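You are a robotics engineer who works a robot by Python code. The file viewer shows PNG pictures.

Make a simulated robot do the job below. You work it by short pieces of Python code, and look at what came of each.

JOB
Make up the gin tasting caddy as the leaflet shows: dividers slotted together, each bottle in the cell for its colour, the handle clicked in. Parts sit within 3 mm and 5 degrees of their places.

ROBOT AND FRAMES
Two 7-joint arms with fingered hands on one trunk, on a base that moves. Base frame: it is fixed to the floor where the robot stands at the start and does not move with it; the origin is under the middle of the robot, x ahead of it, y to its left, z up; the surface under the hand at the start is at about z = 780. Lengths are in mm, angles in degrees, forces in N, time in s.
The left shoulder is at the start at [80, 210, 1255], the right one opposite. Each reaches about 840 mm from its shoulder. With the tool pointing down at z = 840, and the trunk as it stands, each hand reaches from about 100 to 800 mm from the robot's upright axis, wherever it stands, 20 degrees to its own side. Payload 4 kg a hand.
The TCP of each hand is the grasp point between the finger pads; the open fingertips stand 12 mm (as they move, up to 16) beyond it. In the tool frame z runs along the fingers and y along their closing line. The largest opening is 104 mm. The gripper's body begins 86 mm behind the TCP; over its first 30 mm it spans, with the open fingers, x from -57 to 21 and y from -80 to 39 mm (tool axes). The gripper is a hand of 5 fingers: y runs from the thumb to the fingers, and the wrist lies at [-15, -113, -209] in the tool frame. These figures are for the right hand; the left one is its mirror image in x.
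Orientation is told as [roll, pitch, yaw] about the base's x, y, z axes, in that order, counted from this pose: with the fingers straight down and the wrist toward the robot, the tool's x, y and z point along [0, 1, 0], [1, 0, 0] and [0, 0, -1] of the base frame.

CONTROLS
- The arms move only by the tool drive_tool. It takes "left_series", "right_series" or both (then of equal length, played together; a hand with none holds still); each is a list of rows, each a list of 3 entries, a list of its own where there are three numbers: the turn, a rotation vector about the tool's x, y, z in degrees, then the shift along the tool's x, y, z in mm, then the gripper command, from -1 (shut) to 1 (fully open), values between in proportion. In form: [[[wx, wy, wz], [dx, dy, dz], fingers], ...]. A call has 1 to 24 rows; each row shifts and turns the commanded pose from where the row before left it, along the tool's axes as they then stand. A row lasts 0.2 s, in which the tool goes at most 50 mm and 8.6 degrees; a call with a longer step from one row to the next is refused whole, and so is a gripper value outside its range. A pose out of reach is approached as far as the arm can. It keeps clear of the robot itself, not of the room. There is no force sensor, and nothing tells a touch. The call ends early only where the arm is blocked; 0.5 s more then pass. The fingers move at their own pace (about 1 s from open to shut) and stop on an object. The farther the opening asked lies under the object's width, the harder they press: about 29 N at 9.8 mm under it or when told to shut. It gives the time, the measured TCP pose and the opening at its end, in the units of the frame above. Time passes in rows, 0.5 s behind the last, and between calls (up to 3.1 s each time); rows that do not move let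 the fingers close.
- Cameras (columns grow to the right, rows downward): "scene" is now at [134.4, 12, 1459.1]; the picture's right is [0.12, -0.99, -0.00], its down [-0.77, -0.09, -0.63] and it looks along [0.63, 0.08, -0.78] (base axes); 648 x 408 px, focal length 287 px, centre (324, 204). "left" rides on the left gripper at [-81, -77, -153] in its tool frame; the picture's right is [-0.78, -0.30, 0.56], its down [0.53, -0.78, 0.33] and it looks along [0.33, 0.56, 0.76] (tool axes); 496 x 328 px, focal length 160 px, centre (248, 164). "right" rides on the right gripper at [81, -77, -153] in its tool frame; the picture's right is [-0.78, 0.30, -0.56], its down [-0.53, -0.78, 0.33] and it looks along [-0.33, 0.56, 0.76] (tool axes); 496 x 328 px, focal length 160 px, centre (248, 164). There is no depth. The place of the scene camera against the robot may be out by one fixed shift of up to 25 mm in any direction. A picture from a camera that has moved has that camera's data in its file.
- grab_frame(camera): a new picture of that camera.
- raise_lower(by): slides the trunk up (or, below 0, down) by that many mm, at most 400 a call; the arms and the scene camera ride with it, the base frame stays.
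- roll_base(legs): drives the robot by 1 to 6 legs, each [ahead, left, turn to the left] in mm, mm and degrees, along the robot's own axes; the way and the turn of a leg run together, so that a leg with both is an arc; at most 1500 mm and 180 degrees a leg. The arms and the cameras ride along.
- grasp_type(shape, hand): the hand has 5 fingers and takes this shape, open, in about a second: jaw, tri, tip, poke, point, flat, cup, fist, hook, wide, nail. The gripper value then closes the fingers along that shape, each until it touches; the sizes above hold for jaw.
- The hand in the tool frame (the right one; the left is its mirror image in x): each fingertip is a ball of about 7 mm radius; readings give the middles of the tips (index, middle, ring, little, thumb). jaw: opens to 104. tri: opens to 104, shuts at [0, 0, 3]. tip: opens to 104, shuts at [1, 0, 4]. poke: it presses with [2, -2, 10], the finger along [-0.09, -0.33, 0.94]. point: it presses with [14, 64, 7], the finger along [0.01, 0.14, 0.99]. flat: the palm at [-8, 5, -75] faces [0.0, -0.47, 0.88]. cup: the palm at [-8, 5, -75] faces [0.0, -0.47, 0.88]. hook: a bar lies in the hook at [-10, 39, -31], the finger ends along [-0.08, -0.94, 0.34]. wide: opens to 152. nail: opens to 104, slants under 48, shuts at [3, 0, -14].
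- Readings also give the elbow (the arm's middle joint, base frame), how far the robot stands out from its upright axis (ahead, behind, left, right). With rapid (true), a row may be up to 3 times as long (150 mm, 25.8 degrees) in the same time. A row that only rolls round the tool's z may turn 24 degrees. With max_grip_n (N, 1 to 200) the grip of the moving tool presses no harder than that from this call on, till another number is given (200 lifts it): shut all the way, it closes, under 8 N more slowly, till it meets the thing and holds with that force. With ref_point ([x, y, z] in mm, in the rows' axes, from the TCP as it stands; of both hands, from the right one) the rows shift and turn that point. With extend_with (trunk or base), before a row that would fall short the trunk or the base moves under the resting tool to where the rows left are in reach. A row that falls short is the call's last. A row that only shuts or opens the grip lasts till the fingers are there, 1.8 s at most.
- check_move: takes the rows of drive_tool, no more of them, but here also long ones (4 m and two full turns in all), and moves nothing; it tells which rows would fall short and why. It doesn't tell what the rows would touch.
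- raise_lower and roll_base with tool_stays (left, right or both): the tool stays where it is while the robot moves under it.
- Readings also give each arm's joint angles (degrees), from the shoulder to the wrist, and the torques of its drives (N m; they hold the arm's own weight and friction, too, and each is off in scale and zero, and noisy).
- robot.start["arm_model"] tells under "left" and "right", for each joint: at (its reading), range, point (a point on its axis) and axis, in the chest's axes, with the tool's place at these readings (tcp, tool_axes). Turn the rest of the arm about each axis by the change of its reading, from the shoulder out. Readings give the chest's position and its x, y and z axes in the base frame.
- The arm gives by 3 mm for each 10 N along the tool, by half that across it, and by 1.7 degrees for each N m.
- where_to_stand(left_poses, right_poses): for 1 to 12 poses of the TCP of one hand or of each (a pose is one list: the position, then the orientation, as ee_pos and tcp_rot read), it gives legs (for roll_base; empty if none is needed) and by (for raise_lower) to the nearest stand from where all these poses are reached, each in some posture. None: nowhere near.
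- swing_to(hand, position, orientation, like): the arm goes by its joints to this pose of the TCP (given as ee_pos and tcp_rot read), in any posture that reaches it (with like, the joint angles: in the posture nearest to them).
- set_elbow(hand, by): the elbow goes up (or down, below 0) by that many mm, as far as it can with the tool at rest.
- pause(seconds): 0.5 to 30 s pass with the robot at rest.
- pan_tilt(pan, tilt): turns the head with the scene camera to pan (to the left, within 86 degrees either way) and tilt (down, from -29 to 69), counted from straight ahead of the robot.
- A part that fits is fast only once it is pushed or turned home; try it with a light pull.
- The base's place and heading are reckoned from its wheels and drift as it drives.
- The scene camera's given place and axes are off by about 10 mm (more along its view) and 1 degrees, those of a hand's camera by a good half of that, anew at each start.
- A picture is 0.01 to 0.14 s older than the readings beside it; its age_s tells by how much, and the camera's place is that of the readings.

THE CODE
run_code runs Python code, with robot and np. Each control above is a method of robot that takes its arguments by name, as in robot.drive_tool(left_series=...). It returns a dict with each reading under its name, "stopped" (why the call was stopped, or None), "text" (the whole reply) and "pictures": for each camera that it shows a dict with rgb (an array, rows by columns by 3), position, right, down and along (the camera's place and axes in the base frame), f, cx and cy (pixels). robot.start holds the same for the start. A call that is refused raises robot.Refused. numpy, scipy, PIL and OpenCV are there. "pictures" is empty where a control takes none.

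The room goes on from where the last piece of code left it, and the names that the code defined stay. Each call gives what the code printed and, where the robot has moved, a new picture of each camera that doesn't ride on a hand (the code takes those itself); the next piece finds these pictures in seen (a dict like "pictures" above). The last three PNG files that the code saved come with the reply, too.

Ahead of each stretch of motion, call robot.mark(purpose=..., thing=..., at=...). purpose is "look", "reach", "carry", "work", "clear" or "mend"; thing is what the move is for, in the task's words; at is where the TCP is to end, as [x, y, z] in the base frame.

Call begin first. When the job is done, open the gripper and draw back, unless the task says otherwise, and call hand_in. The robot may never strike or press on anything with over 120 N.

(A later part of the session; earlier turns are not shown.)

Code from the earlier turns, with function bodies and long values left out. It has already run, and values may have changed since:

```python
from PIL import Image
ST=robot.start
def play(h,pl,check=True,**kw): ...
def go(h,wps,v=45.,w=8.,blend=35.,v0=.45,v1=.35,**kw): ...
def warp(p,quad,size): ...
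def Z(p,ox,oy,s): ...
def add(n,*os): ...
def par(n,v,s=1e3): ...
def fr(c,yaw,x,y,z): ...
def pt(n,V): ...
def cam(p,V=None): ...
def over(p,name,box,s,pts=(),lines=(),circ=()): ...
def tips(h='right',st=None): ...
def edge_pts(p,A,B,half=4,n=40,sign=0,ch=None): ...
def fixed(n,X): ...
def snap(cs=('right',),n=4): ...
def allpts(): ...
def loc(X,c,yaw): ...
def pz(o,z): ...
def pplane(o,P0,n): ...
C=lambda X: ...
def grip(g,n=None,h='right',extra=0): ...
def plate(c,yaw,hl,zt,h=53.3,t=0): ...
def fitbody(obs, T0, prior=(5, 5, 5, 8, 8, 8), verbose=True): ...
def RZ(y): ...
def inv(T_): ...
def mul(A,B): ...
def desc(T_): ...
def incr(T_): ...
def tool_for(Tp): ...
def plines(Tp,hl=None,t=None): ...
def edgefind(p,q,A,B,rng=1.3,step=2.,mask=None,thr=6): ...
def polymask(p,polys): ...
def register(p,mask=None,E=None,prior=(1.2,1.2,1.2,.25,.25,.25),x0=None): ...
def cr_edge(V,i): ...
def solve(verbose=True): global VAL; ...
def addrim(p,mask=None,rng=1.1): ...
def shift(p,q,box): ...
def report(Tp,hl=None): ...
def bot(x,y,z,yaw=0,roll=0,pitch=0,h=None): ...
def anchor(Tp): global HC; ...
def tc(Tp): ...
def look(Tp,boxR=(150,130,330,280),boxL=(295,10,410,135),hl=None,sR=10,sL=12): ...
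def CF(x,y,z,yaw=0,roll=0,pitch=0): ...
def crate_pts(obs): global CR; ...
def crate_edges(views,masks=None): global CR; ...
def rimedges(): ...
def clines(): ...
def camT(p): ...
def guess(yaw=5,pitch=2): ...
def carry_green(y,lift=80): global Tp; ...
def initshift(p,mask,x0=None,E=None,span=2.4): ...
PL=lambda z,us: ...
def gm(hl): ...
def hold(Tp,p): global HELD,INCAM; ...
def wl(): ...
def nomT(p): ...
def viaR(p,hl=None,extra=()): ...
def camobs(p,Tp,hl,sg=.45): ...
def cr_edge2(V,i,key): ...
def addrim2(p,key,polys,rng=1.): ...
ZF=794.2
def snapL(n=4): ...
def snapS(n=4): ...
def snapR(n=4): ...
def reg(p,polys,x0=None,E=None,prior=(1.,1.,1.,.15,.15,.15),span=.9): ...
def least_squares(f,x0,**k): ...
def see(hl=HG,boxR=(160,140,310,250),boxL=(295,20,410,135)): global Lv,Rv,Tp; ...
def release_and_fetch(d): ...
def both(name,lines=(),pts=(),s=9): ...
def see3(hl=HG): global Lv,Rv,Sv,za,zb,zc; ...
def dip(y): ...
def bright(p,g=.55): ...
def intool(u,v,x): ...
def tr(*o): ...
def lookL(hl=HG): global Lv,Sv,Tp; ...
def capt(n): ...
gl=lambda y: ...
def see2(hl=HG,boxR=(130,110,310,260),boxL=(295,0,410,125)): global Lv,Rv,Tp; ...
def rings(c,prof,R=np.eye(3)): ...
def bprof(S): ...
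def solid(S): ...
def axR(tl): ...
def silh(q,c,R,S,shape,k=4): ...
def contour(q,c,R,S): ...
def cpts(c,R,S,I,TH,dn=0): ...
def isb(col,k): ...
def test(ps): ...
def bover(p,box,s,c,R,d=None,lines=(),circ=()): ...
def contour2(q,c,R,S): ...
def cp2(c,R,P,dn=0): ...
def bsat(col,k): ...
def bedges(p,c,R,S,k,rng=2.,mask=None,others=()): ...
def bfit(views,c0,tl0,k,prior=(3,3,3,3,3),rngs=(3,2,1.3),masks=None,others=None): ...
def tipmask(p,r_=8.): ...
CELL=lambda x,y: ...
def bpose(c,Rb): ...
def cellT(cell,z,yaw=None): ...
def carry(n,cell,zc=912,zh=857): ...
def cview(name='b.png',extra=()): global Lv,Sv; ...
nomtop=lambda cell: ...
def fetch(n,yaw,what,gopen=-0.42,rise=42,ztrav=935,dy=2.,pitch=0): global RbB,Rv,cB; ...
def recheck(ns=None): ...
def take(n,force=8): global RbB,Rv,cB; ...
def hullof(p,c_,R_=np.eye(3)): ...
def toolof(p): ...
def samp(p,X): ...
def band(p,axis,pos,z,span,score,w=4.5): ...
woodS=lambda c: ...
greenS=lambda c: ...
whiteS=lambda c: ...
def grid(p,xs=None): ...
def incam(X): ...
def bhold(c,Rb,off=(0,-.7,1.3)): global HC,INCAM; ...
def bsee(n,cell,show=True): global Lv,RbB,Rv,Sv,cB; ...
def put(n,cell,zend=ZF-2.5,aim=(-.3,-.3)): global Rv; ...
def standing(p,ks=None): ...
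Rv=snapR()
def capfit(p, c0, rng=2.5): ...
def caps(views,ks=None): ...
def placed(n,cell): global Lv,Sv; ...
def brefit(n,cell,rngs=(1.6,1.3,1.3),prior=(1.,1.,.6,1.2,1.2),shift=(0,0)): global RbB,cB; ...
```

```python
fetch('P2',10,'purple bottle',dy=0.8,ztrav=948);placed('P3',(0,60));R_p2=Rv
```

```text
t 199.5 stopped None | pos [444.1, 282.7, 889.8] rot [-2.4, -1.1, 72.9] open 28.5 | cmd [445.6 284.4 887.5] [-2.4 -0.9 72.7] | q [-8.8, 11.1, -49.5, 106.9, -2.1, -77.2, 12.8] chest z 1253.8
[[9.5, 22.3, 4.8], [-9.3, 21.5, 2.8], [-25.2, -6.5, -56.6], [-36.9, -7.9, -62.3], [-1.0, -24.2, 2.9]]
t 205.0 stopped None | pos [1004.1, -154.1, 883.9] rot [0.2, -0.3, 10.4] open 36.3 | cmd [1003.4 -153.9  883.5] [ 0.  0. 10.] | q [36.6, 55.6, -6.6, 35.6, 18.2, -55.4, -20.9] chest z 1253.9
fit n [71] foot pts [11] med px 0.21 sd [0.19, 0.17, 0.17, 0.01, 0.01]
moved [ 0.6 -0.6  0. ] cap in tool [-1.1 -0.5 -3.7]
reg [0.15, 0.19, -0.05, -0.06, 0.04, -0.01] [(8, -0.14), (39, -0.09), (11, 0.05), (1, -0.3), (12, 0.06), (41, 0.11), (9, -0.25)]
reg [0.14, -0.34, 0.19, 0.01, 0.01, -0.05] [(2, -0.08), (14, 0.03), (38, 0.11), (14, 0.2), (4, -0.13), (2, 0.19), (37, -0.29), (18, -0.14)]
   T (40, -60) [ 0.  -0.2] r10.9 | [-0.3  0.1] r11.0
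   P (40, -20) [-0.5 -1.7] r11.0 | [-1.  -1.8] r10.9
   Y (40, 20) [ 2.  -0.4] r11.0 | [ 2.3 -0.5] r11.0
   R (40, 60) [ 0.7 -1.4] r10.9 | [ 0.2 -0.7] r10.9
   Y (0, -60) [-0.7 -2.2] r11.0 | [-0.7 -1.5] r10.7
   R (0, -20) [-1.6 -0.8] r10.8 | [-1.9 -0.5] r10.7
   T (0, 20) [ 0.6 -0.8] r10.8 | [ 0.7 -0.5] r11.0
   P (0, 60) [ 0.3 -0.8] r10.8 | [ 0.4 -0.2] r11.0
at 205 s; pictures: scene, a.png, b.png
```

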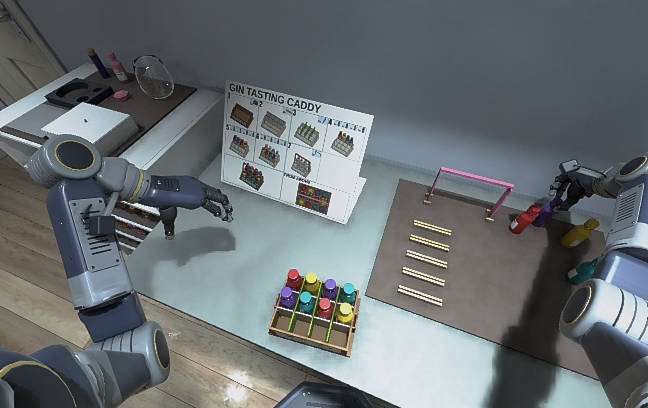

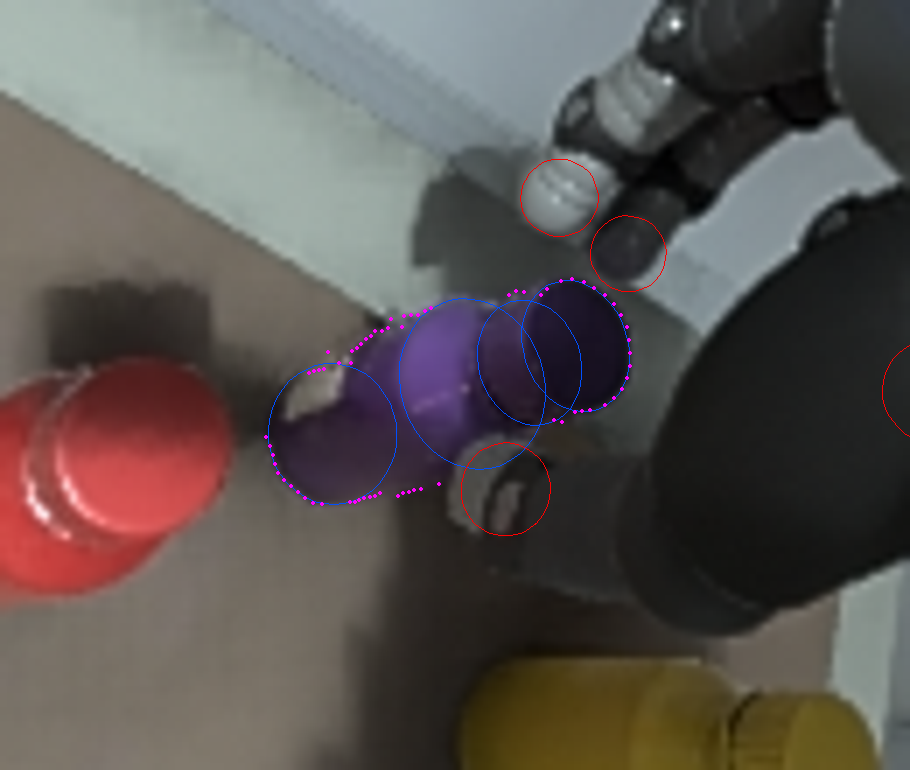

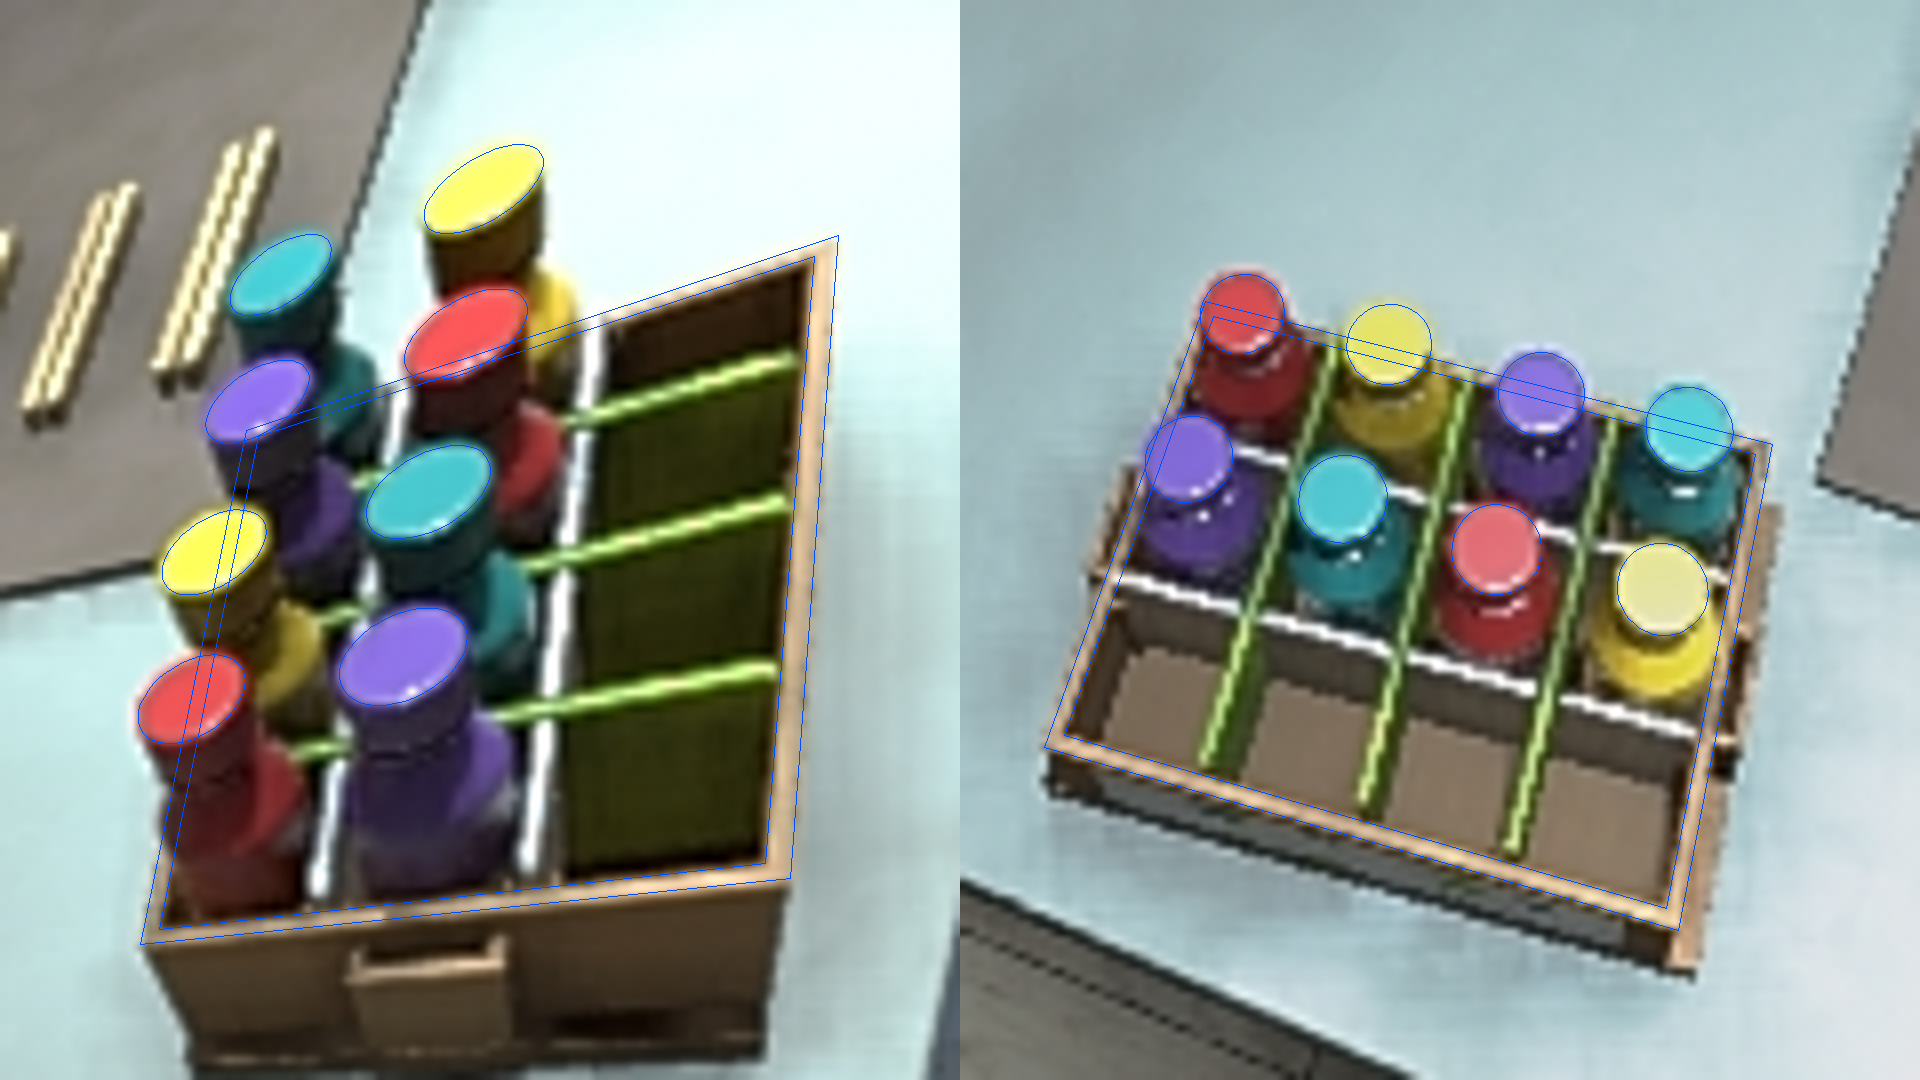

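```python
take('P2',7);carry('P2',(-40,-60),zc=910);bsee('P2',(-40,-60),show=False);brefit('P2',(-40,-60),rngs=(2,1.3,1.3));print(ST['right_elbow'])
```

```text
t 206.3 stopped None | pos [1004.2, -153.9, 884.0] rot [0.3, -0.3, 10.4] open 14.4 | cmd [1003.4 -153.9  883.5] [ 0.  0. 10.] | q [36.6, 55.7, -6.6, 35.5, 18.2, -55.4, -20.8] chest z 1253.9
[[9.1, 12.5, 3.8], [-8.6, 14.9, 3.6], [-25.5, -6.8, -55.7], [-36.9, -7.9, -62.3], [0.5, -18.4, 2.2]]
fit n [61] foot pts [13] med px 0.30 sd [0.39, 0.25, 0.25, 0.27, 0.25]
cap in tool [-0.7 -0.  -3.7] lean [0.3 0.5] foot moved [-0.1 -0.3  0.1]
t 211.6 stopped None | pos [443.6, 157.1, 952.6] rot [0.2, -0.9, 73.1] open 13.5 | cmd [444.4 157.7 951. ] [ 0.6 -0.8 72.8] | q [5.6, -11.4, -43.2, 135.7, 0.0, -90.1, -12.4] chest z 1254.4
reg [0.38, -0.07, 0.52, -0.02, 0.1, 0.11] [(3, -0.03), (42, 0.01), (11, 0.04), (9, 0.06), (39, -0.07), (5, -0.45)]
reg [0.17, 0.27, -0.2, -0.01, 0.01, 0.01] [(2, -0.1), (33, -0.1), (14, 0.22), (4, 0.05), (1, 0.36), (38, 0.1), (18, -0.18)]
true-cmd [-1.5 -1.4  1.2] foot as gripped [-1.3 -1.2] z 856.9
fit n [55, 37] foot pts [9, 2] med px 0.39 sd [0.35, 0.47, 0.36, 0.33, 0.38]
foot off [-2.2  3.1] z 856.6 top off [0.3 0.7] | cap in tool [-1.7  2.8 -3.3] [[8.7, 12.2, 2.3], [-8.6, 14.9, 3.6], [-25.1, -4.7, -65.7], [-37.4, -5.4, -71.0], [0.5, -15.8, 3.2]]
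fit n [55, 43] foot pts [6, 10] med px 0.39 sd [0.38, 0.43, 0.3, 0.33, 0.35]
foot off [-2.   0.2] z 856.6 top off [-0.3 -1. ] | cap in tool [-2.2  1.  -3.4]
[296.5, -151.1, 961.2]
at 212 s; pictures: scene, a.png
```

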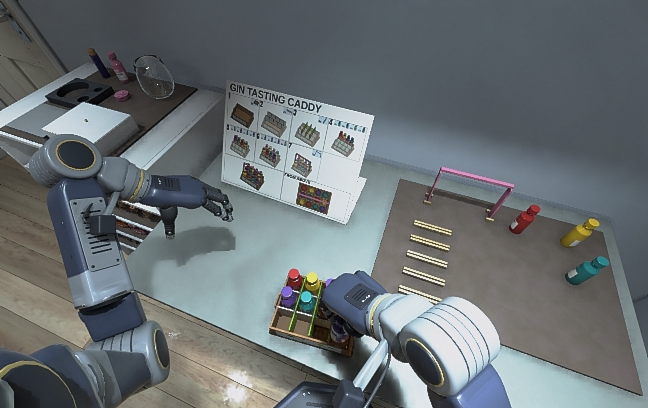

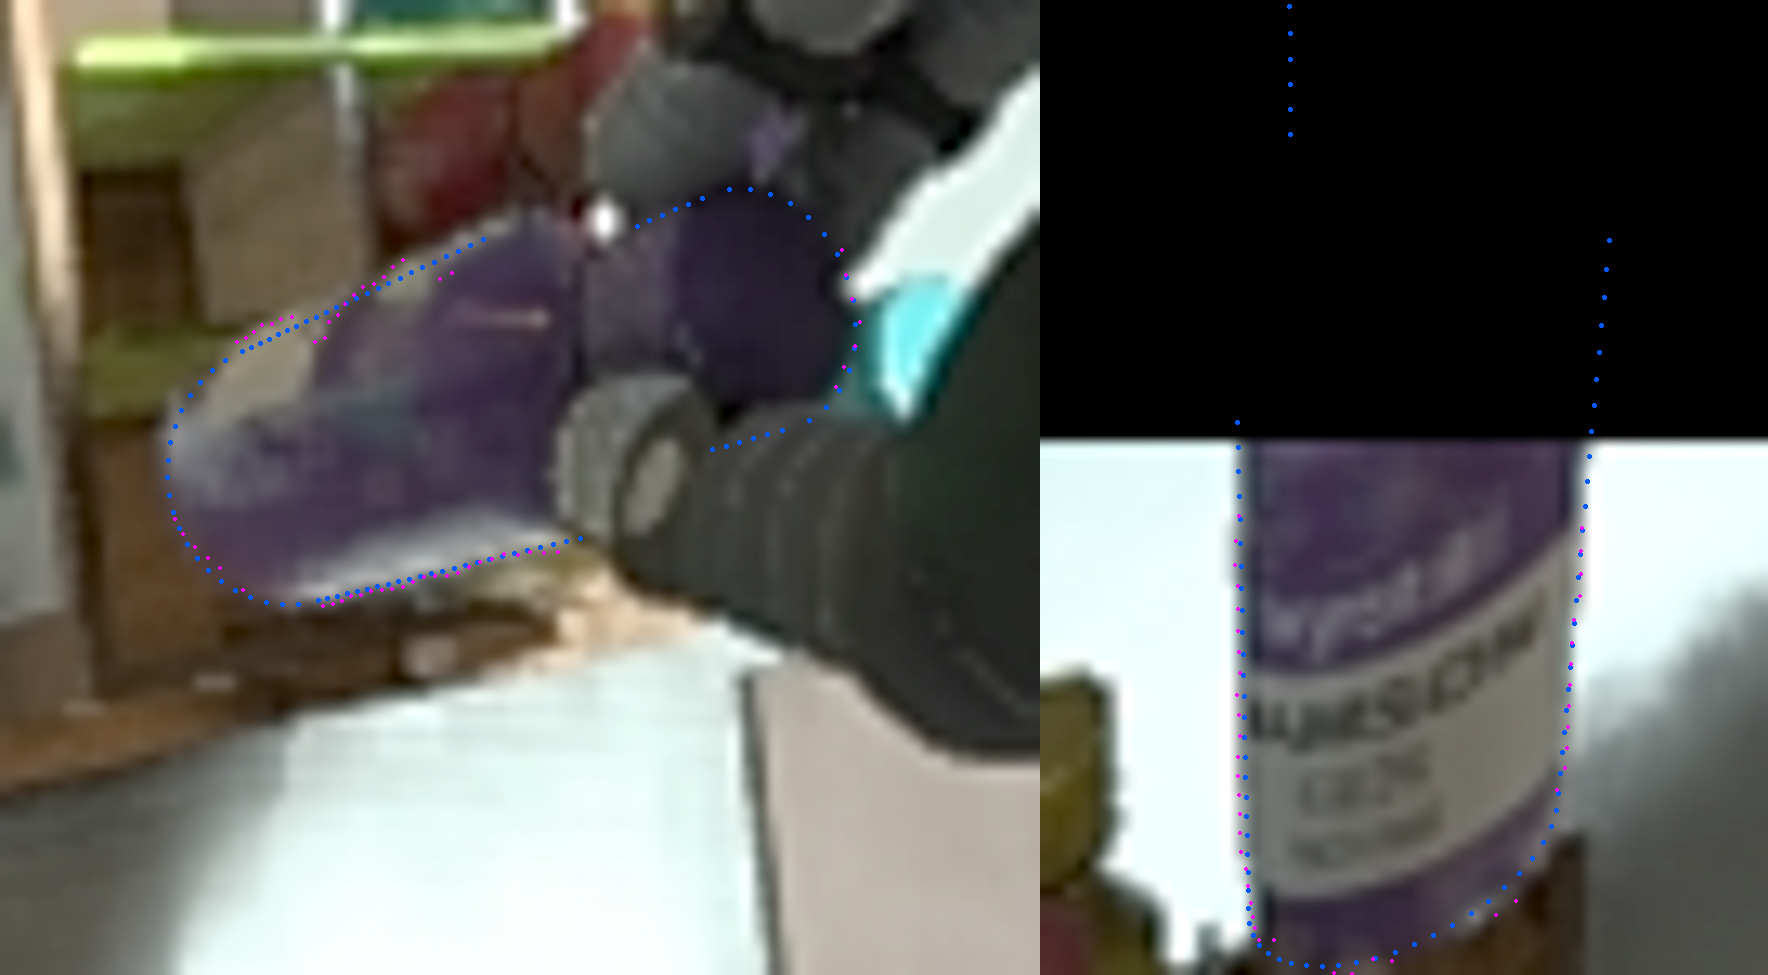

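```python
put('P2',(-40,-60),aim=(.2,.5),zend=ZF-2.2);recheck()
```

```text
t 213.3 stopped None | pos [443.5, 157.2, 887.8] rot [-1.2, -1.4, 72.6] open 13.6 | cmd [443.4 158.2 886.3] [-1.  -0.9 72.6] | q [3.1, -24.3, -35.3, 127.8, -1.7, -70.6, -21.7] chest z 1254.5
reg [-0.04, 0.88, 0.07, -0.1, 0.01, 0.07] [(38, 0.09), (13, -0.06), (3, 0.07), (39, -0.1), (4, 0.34)]
set down at [ 0.8 -0.2] z 792.6 [[8.7, 12.2, 2.3], [-8.6, 14.9, 3.6], [-25.1, -4.7, -65.7], [-37.4, -5.4, -71.0], [-0.6, -15.3, 3.1]]
T3:85/0.2 R3:86/0.1 Y3:82/0.2
at 213 s; pictures: scene, b.png, a.png
```

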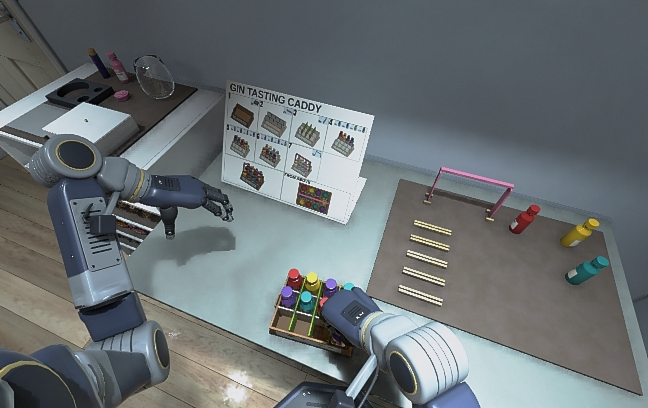

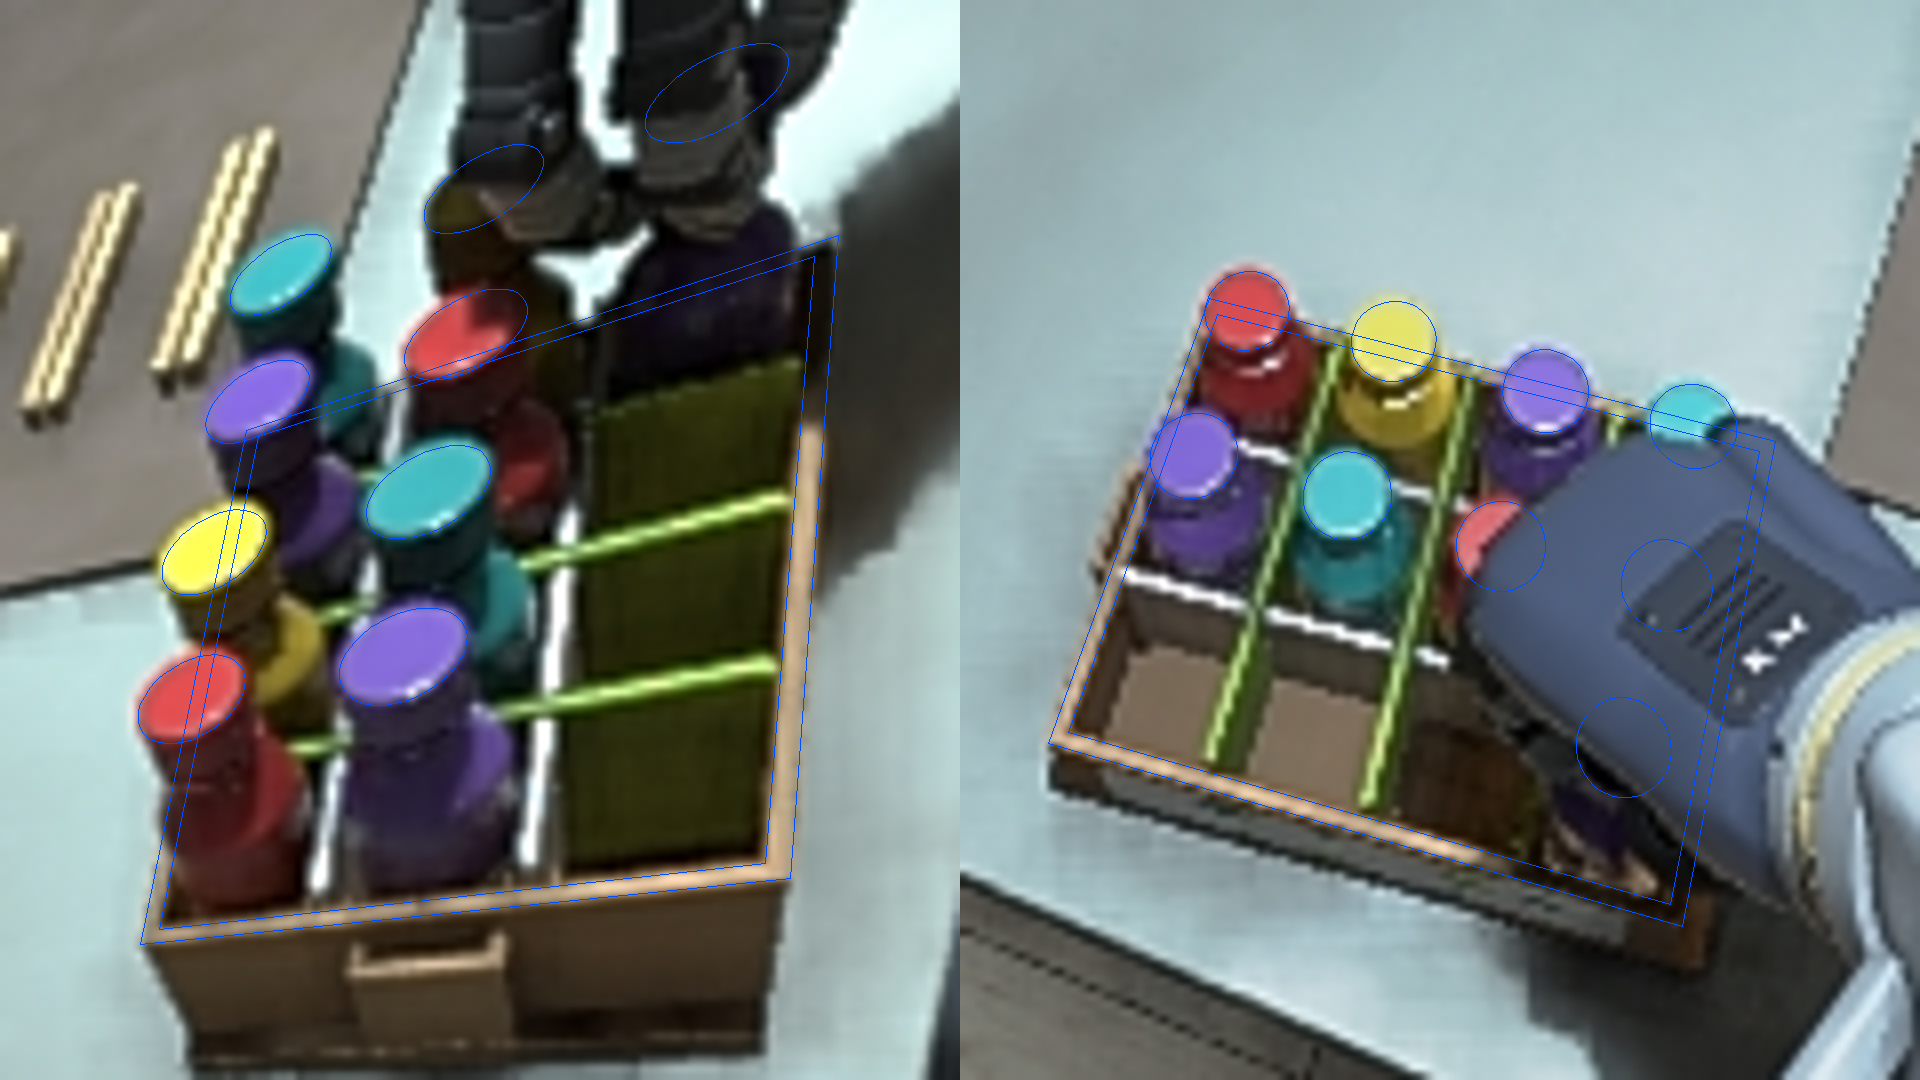

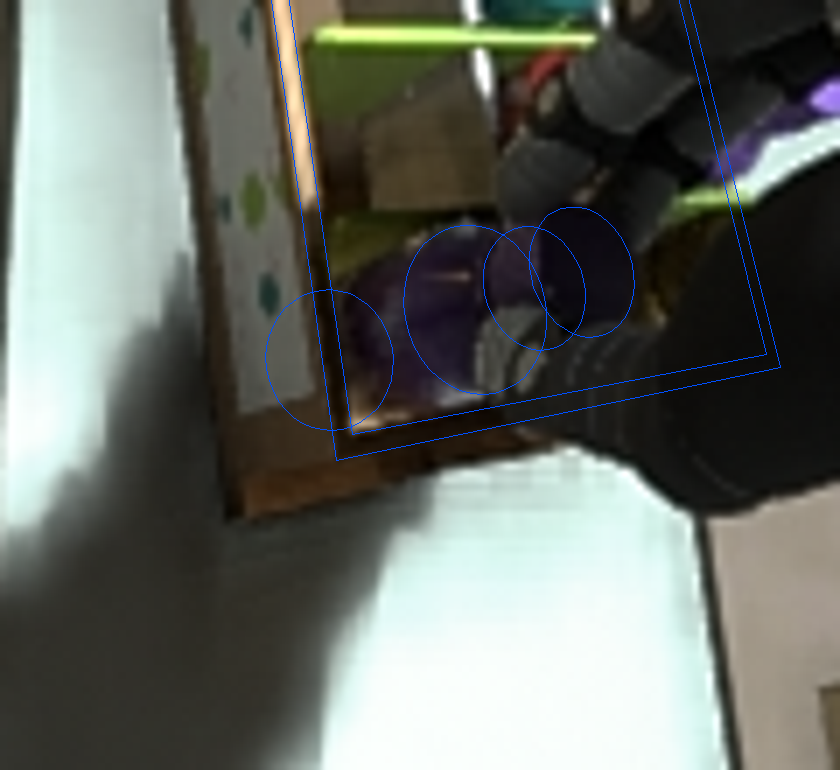

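```python
fetch('T3',20,'purple bottle',dy=0.8);placed('P2',(-40,-60))
```

```text
t 214.8 stopped None | pos [443.1, 156.3, 886.9] rot [-1.2, -1.3, 72.6] open 28.6 | cmd [443.4 158.2 886.3] [-1.  -0.9 72.6] | q [3.1, -24.4, -35.2, 127.7, -1.7, -70.6, -21.7] chest z 1254.4
[[8.6, 21.8, 3.1], [-8.3, 22.6, 3.8], [-24.3, -6.2, -57.5], [-36.9, -7.5, -62.7], [0.3, -23.4, 2.9]]
t 219.8 stopped None | pos [872.7, -254.0, 883.0] rot [0.3, -0.3, 20.0] open 35.5 | cmd [ 870.5 -253.3  883.5] [ 0.  0. 20.] | q [46.1, 37.1, 9.6, 66.9, 22.2, -78.6, -48.4] chest z 1254.2
fit n [80] foot pts [15] med px 0.24 sd [0.2, 0.14, 0.17, 0.01, 0.01]
moved [-1.7 -0.7  0. ] cap in tool [-1.1 -2.4 -4.2]
reg [0.19, 0.16, -0.11, -0.06, 0.05, -0.01] [(30, -0.1), (11, 0.01), (1, -0.3), (4, 0.09), (32, 0.1), (10, -0.14)]
reg [0.22, -0.32, 0.13, -0.02, -0.0, -0.07] [(2, -0.05), (22, 0.13), (14, 0.19), (4, -0.15), (37, -0.19), (18, -0.15)]
   T (40, -60) [-0.  -0.2] r11.0 | [-0.2  0.2] r11.0
   P (40, -20) [-0.5 -1.8] r11.0 | [-1.  -1.7] r10.9
   Y (40, 20) [ 1.9 -0.5] r11.0 | [ 2.3 -0.5] r11.1
   R (40, 60) [ 0.4 -1.5] r11.0 | [ 0.2 -0.7] r10.9
   Y (0, -60) [-0.6 -2.2] r11.2 | [-0.6 -1.4] r10.8
   R (0, -20) [-1.6 -1. ] r10.8 | [-1.8 -0.3] r10.7
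   T (0, 20) [ 0.7 -0.8] r10.8 | [ 0.7 -0.4] r11.0
   P (0, 60) [ 0.4 -0.8] r10.9 | [ 0.4 -0.1] r11.0
   P (-40, -60) [ 1.  -0.5] r10.4 | [1.3 0. ] r10.9
at 220 s; pictures: scene, a.png, b.png
```

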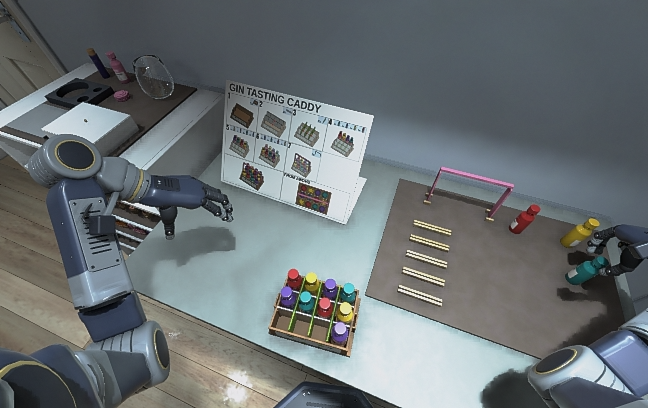

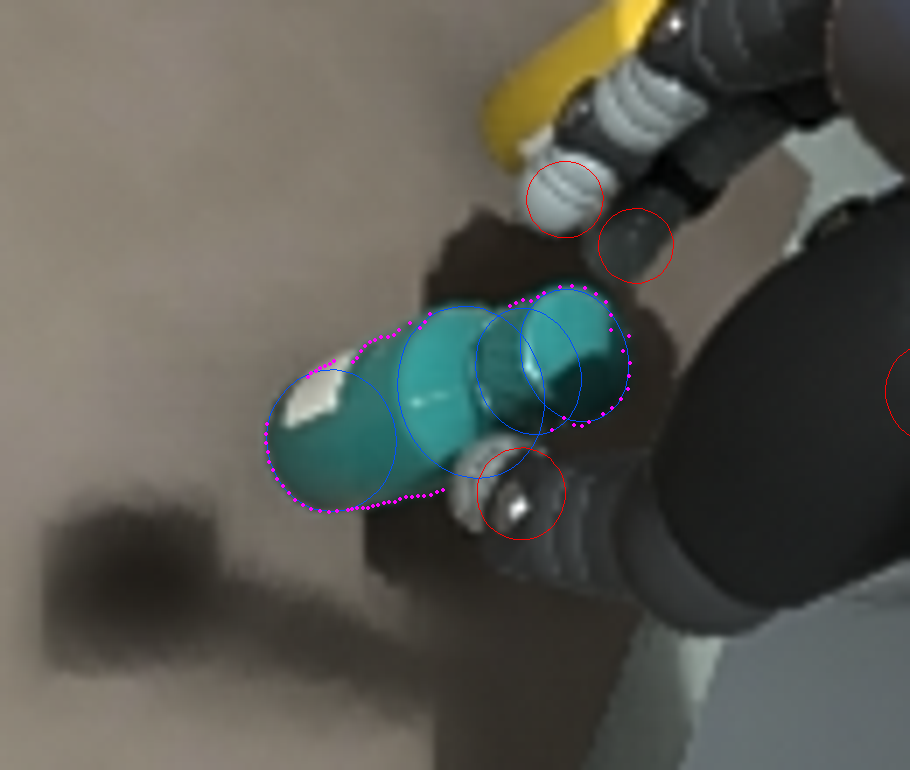

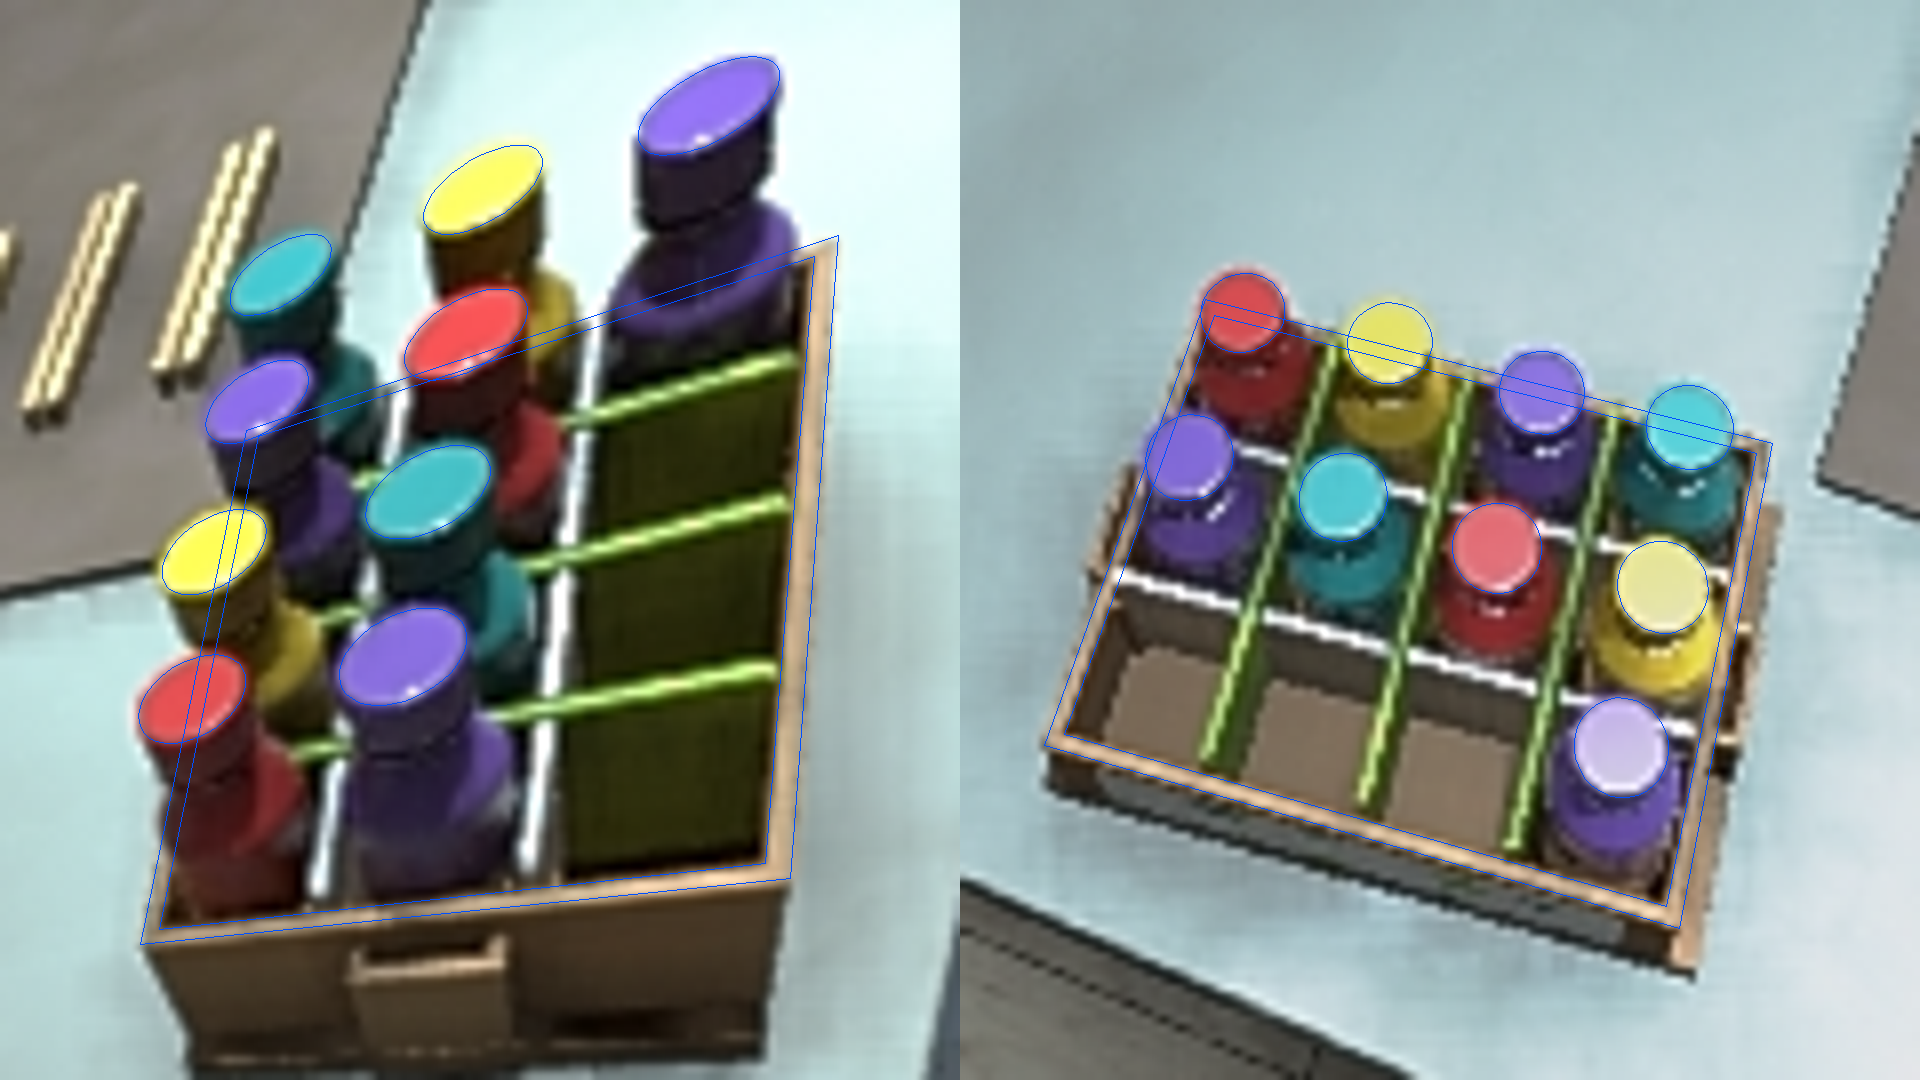

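```python
take('T3',7);carry('T3',(-40,-20));bsee('T3',(-40,-20),show=False);brefit('T3',(-40,-20),rngs=(2,1.3,1.3))
```

```text
t 221.1 stopped None | pos [872.8, -254.4, 883.1] rot [0.3, -0.3, 20.0] open 14.3 | cmd [ 870.5 -253.3  883.5] [ 0.  0. 20.] | q [46.2, 37.1, 9.6, 66.9, 22.2, -78.6, -48.5] chest z 1254.2
[[9.0, 11.4, 3.4], [-9.9, 13.9, 4.3], [-25.4, -6.5, -55.8], [-36.3, -8.3, -63.1], [0.0, -18.5, 3.1]]
fit n [79] foot pts [15] med px 0.27 sd [0.44, 0.28, 0.24, 0.3, 0.24]
cap in tool [-1.3  0.2 -4.2] lean [1.5 0.2] foot moved [ 0.1 -0.1  0. ]
t 226.6 stopped None | pos [431.8, 193.5, 951.3] rot [0.2, -2.0, 72.4] open 10.4 | cmd [431.9 196.1 950.5] [ 0.  -1.7 72.4] | q [-13.8, -2.8, -34.9, 130.6, -2.6, -89.2, 0.9] chest z 1253.8
reg [-0.64, 0.13, 1.4, -0.01, -0.05, -0.02] [(32, -0.01), (11, -0.02), (10, -0.12), (30, -0.06), (3, -0.12)]
reg [0.12, 0.2, 0.03, -0.0, 0.01, 0.06] [(2, -0.04), (23, 0.01), (14, 0.25), (4, 0.01), (33, 0.0), (18, -0.2)]
true-cmd [-0.8 -2.8  1.8] foot as gripped [-1.2 -1.9] z 857.5
fit n [40, 51] foot pts [5, 4] med px 0.30 sd [0.29, 0.32, 0.33, 0.32, 0.28]
foot off [1.9 0.9] z 857.9 top off [-0.5 -2.7] | cap in tool [-2.1  0.4 -4.6] [[9.6, 11.6, 5.7], [-9.9, 13.9, 4.3], [-24.9, -4.8, -65.9], [-36.8, -4.8, -70.9], [0.7, -16.5, 4.0]]
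fit n [35, 46] foot pts [2, 1] med px 0.28 sd [0.27, 0.29, 0.25, 0.26, 0.26]
foot off [1.2 0.9] z 857.4 top off [-0.  -2.7] | cap in tool [-2.5  0.7 -4.1]
at 227 s; pictures: scene, a.png
```

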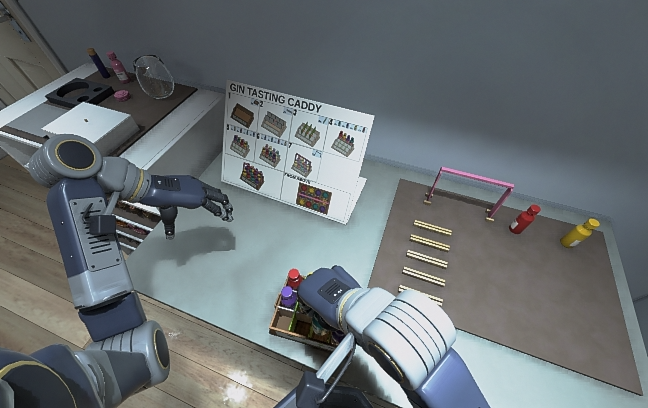

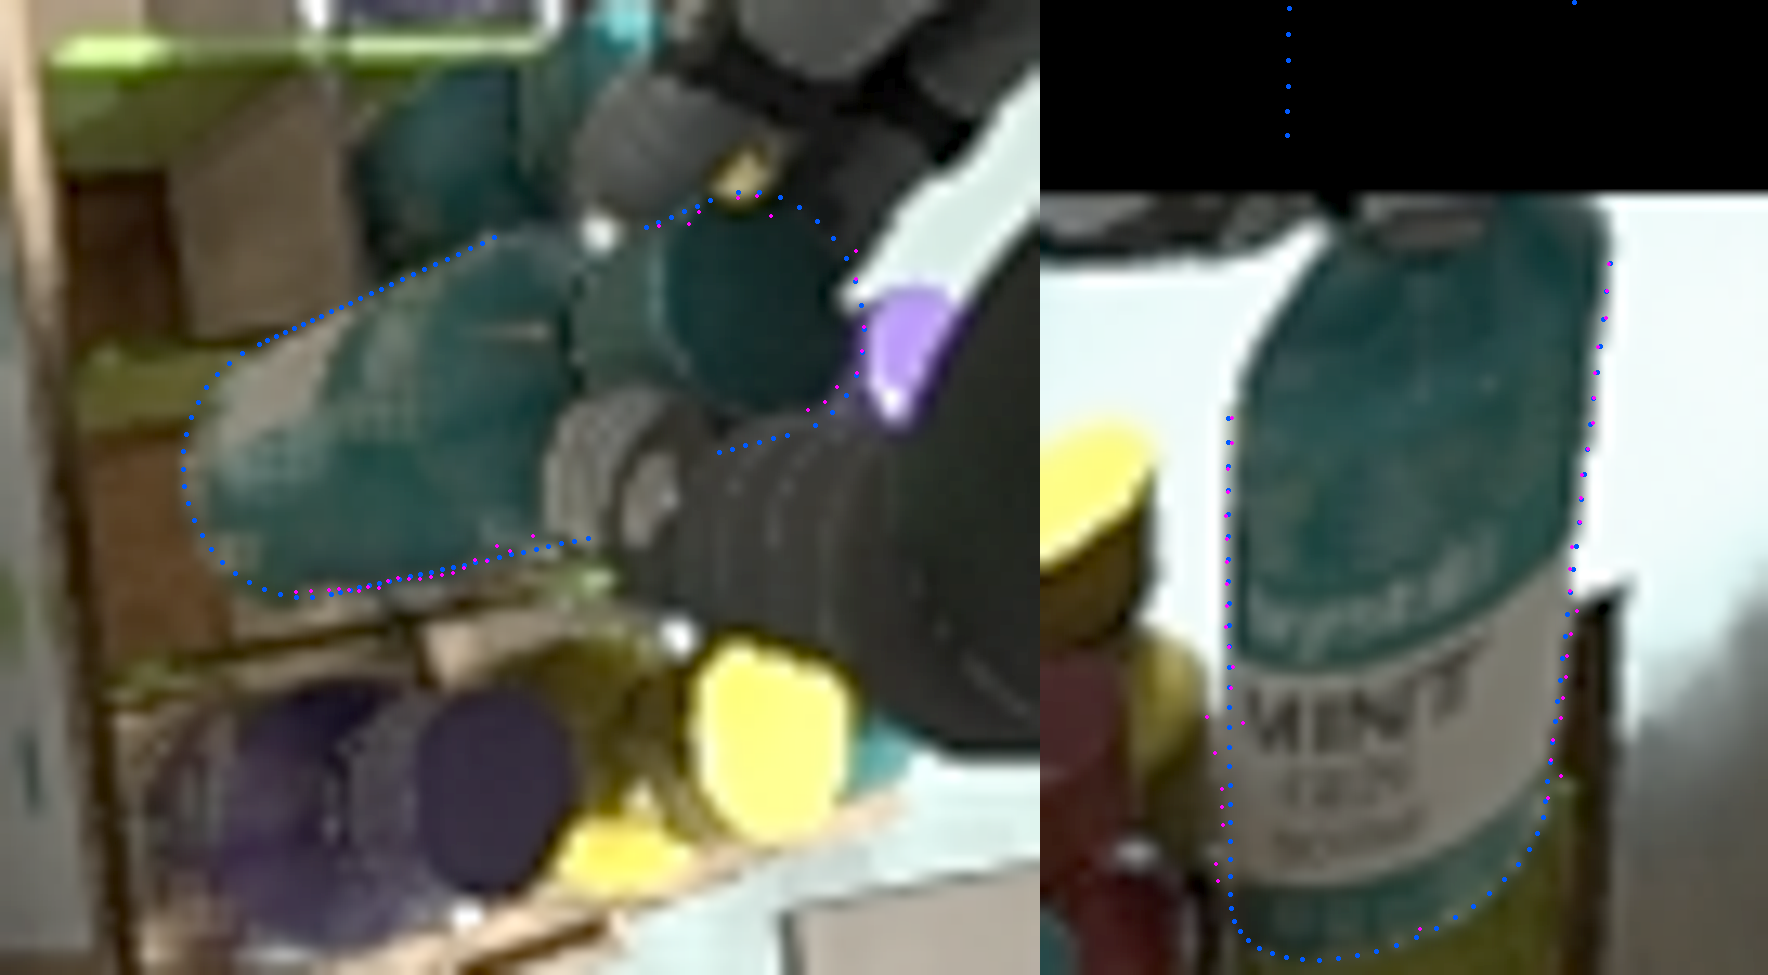

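```python
put('T3',(-40,-20),aim=(0,.8),zend=ZF-2.2);recheck()
```

```text
t 228.5 stopped None | pos [429.9, 195.3, 888.1] rot [-0.3, -0.4, 72.5] open 11.5 | cmd [430.8 197.  885.5] [-0.5  0.1 72.4] | q [-13.6, -11.9, -32.4, 122.5, -5.0, -74.9, -3.5] chest z 1253.9
reg [0.56, 0.91, -0.34, -0.07, 0.06, 0.05] [(28, 0.08), (14, 0.15), (8, 0.06), (29, -0.02), (17, -0.1)]
set down at [-0.8 -0.2] z 793.1 [[9.1, 11.1, 4.7], [-9.9, 13.9, 4.3], [-24.9, -4.8, -65.9], [-36.8, -4.8, -70.9], [-1.4, -17.2, 4.2]]
R3:86/0.1 Y3:84/0.2
at 229 s; pictures: scene, b.png, a.png
```

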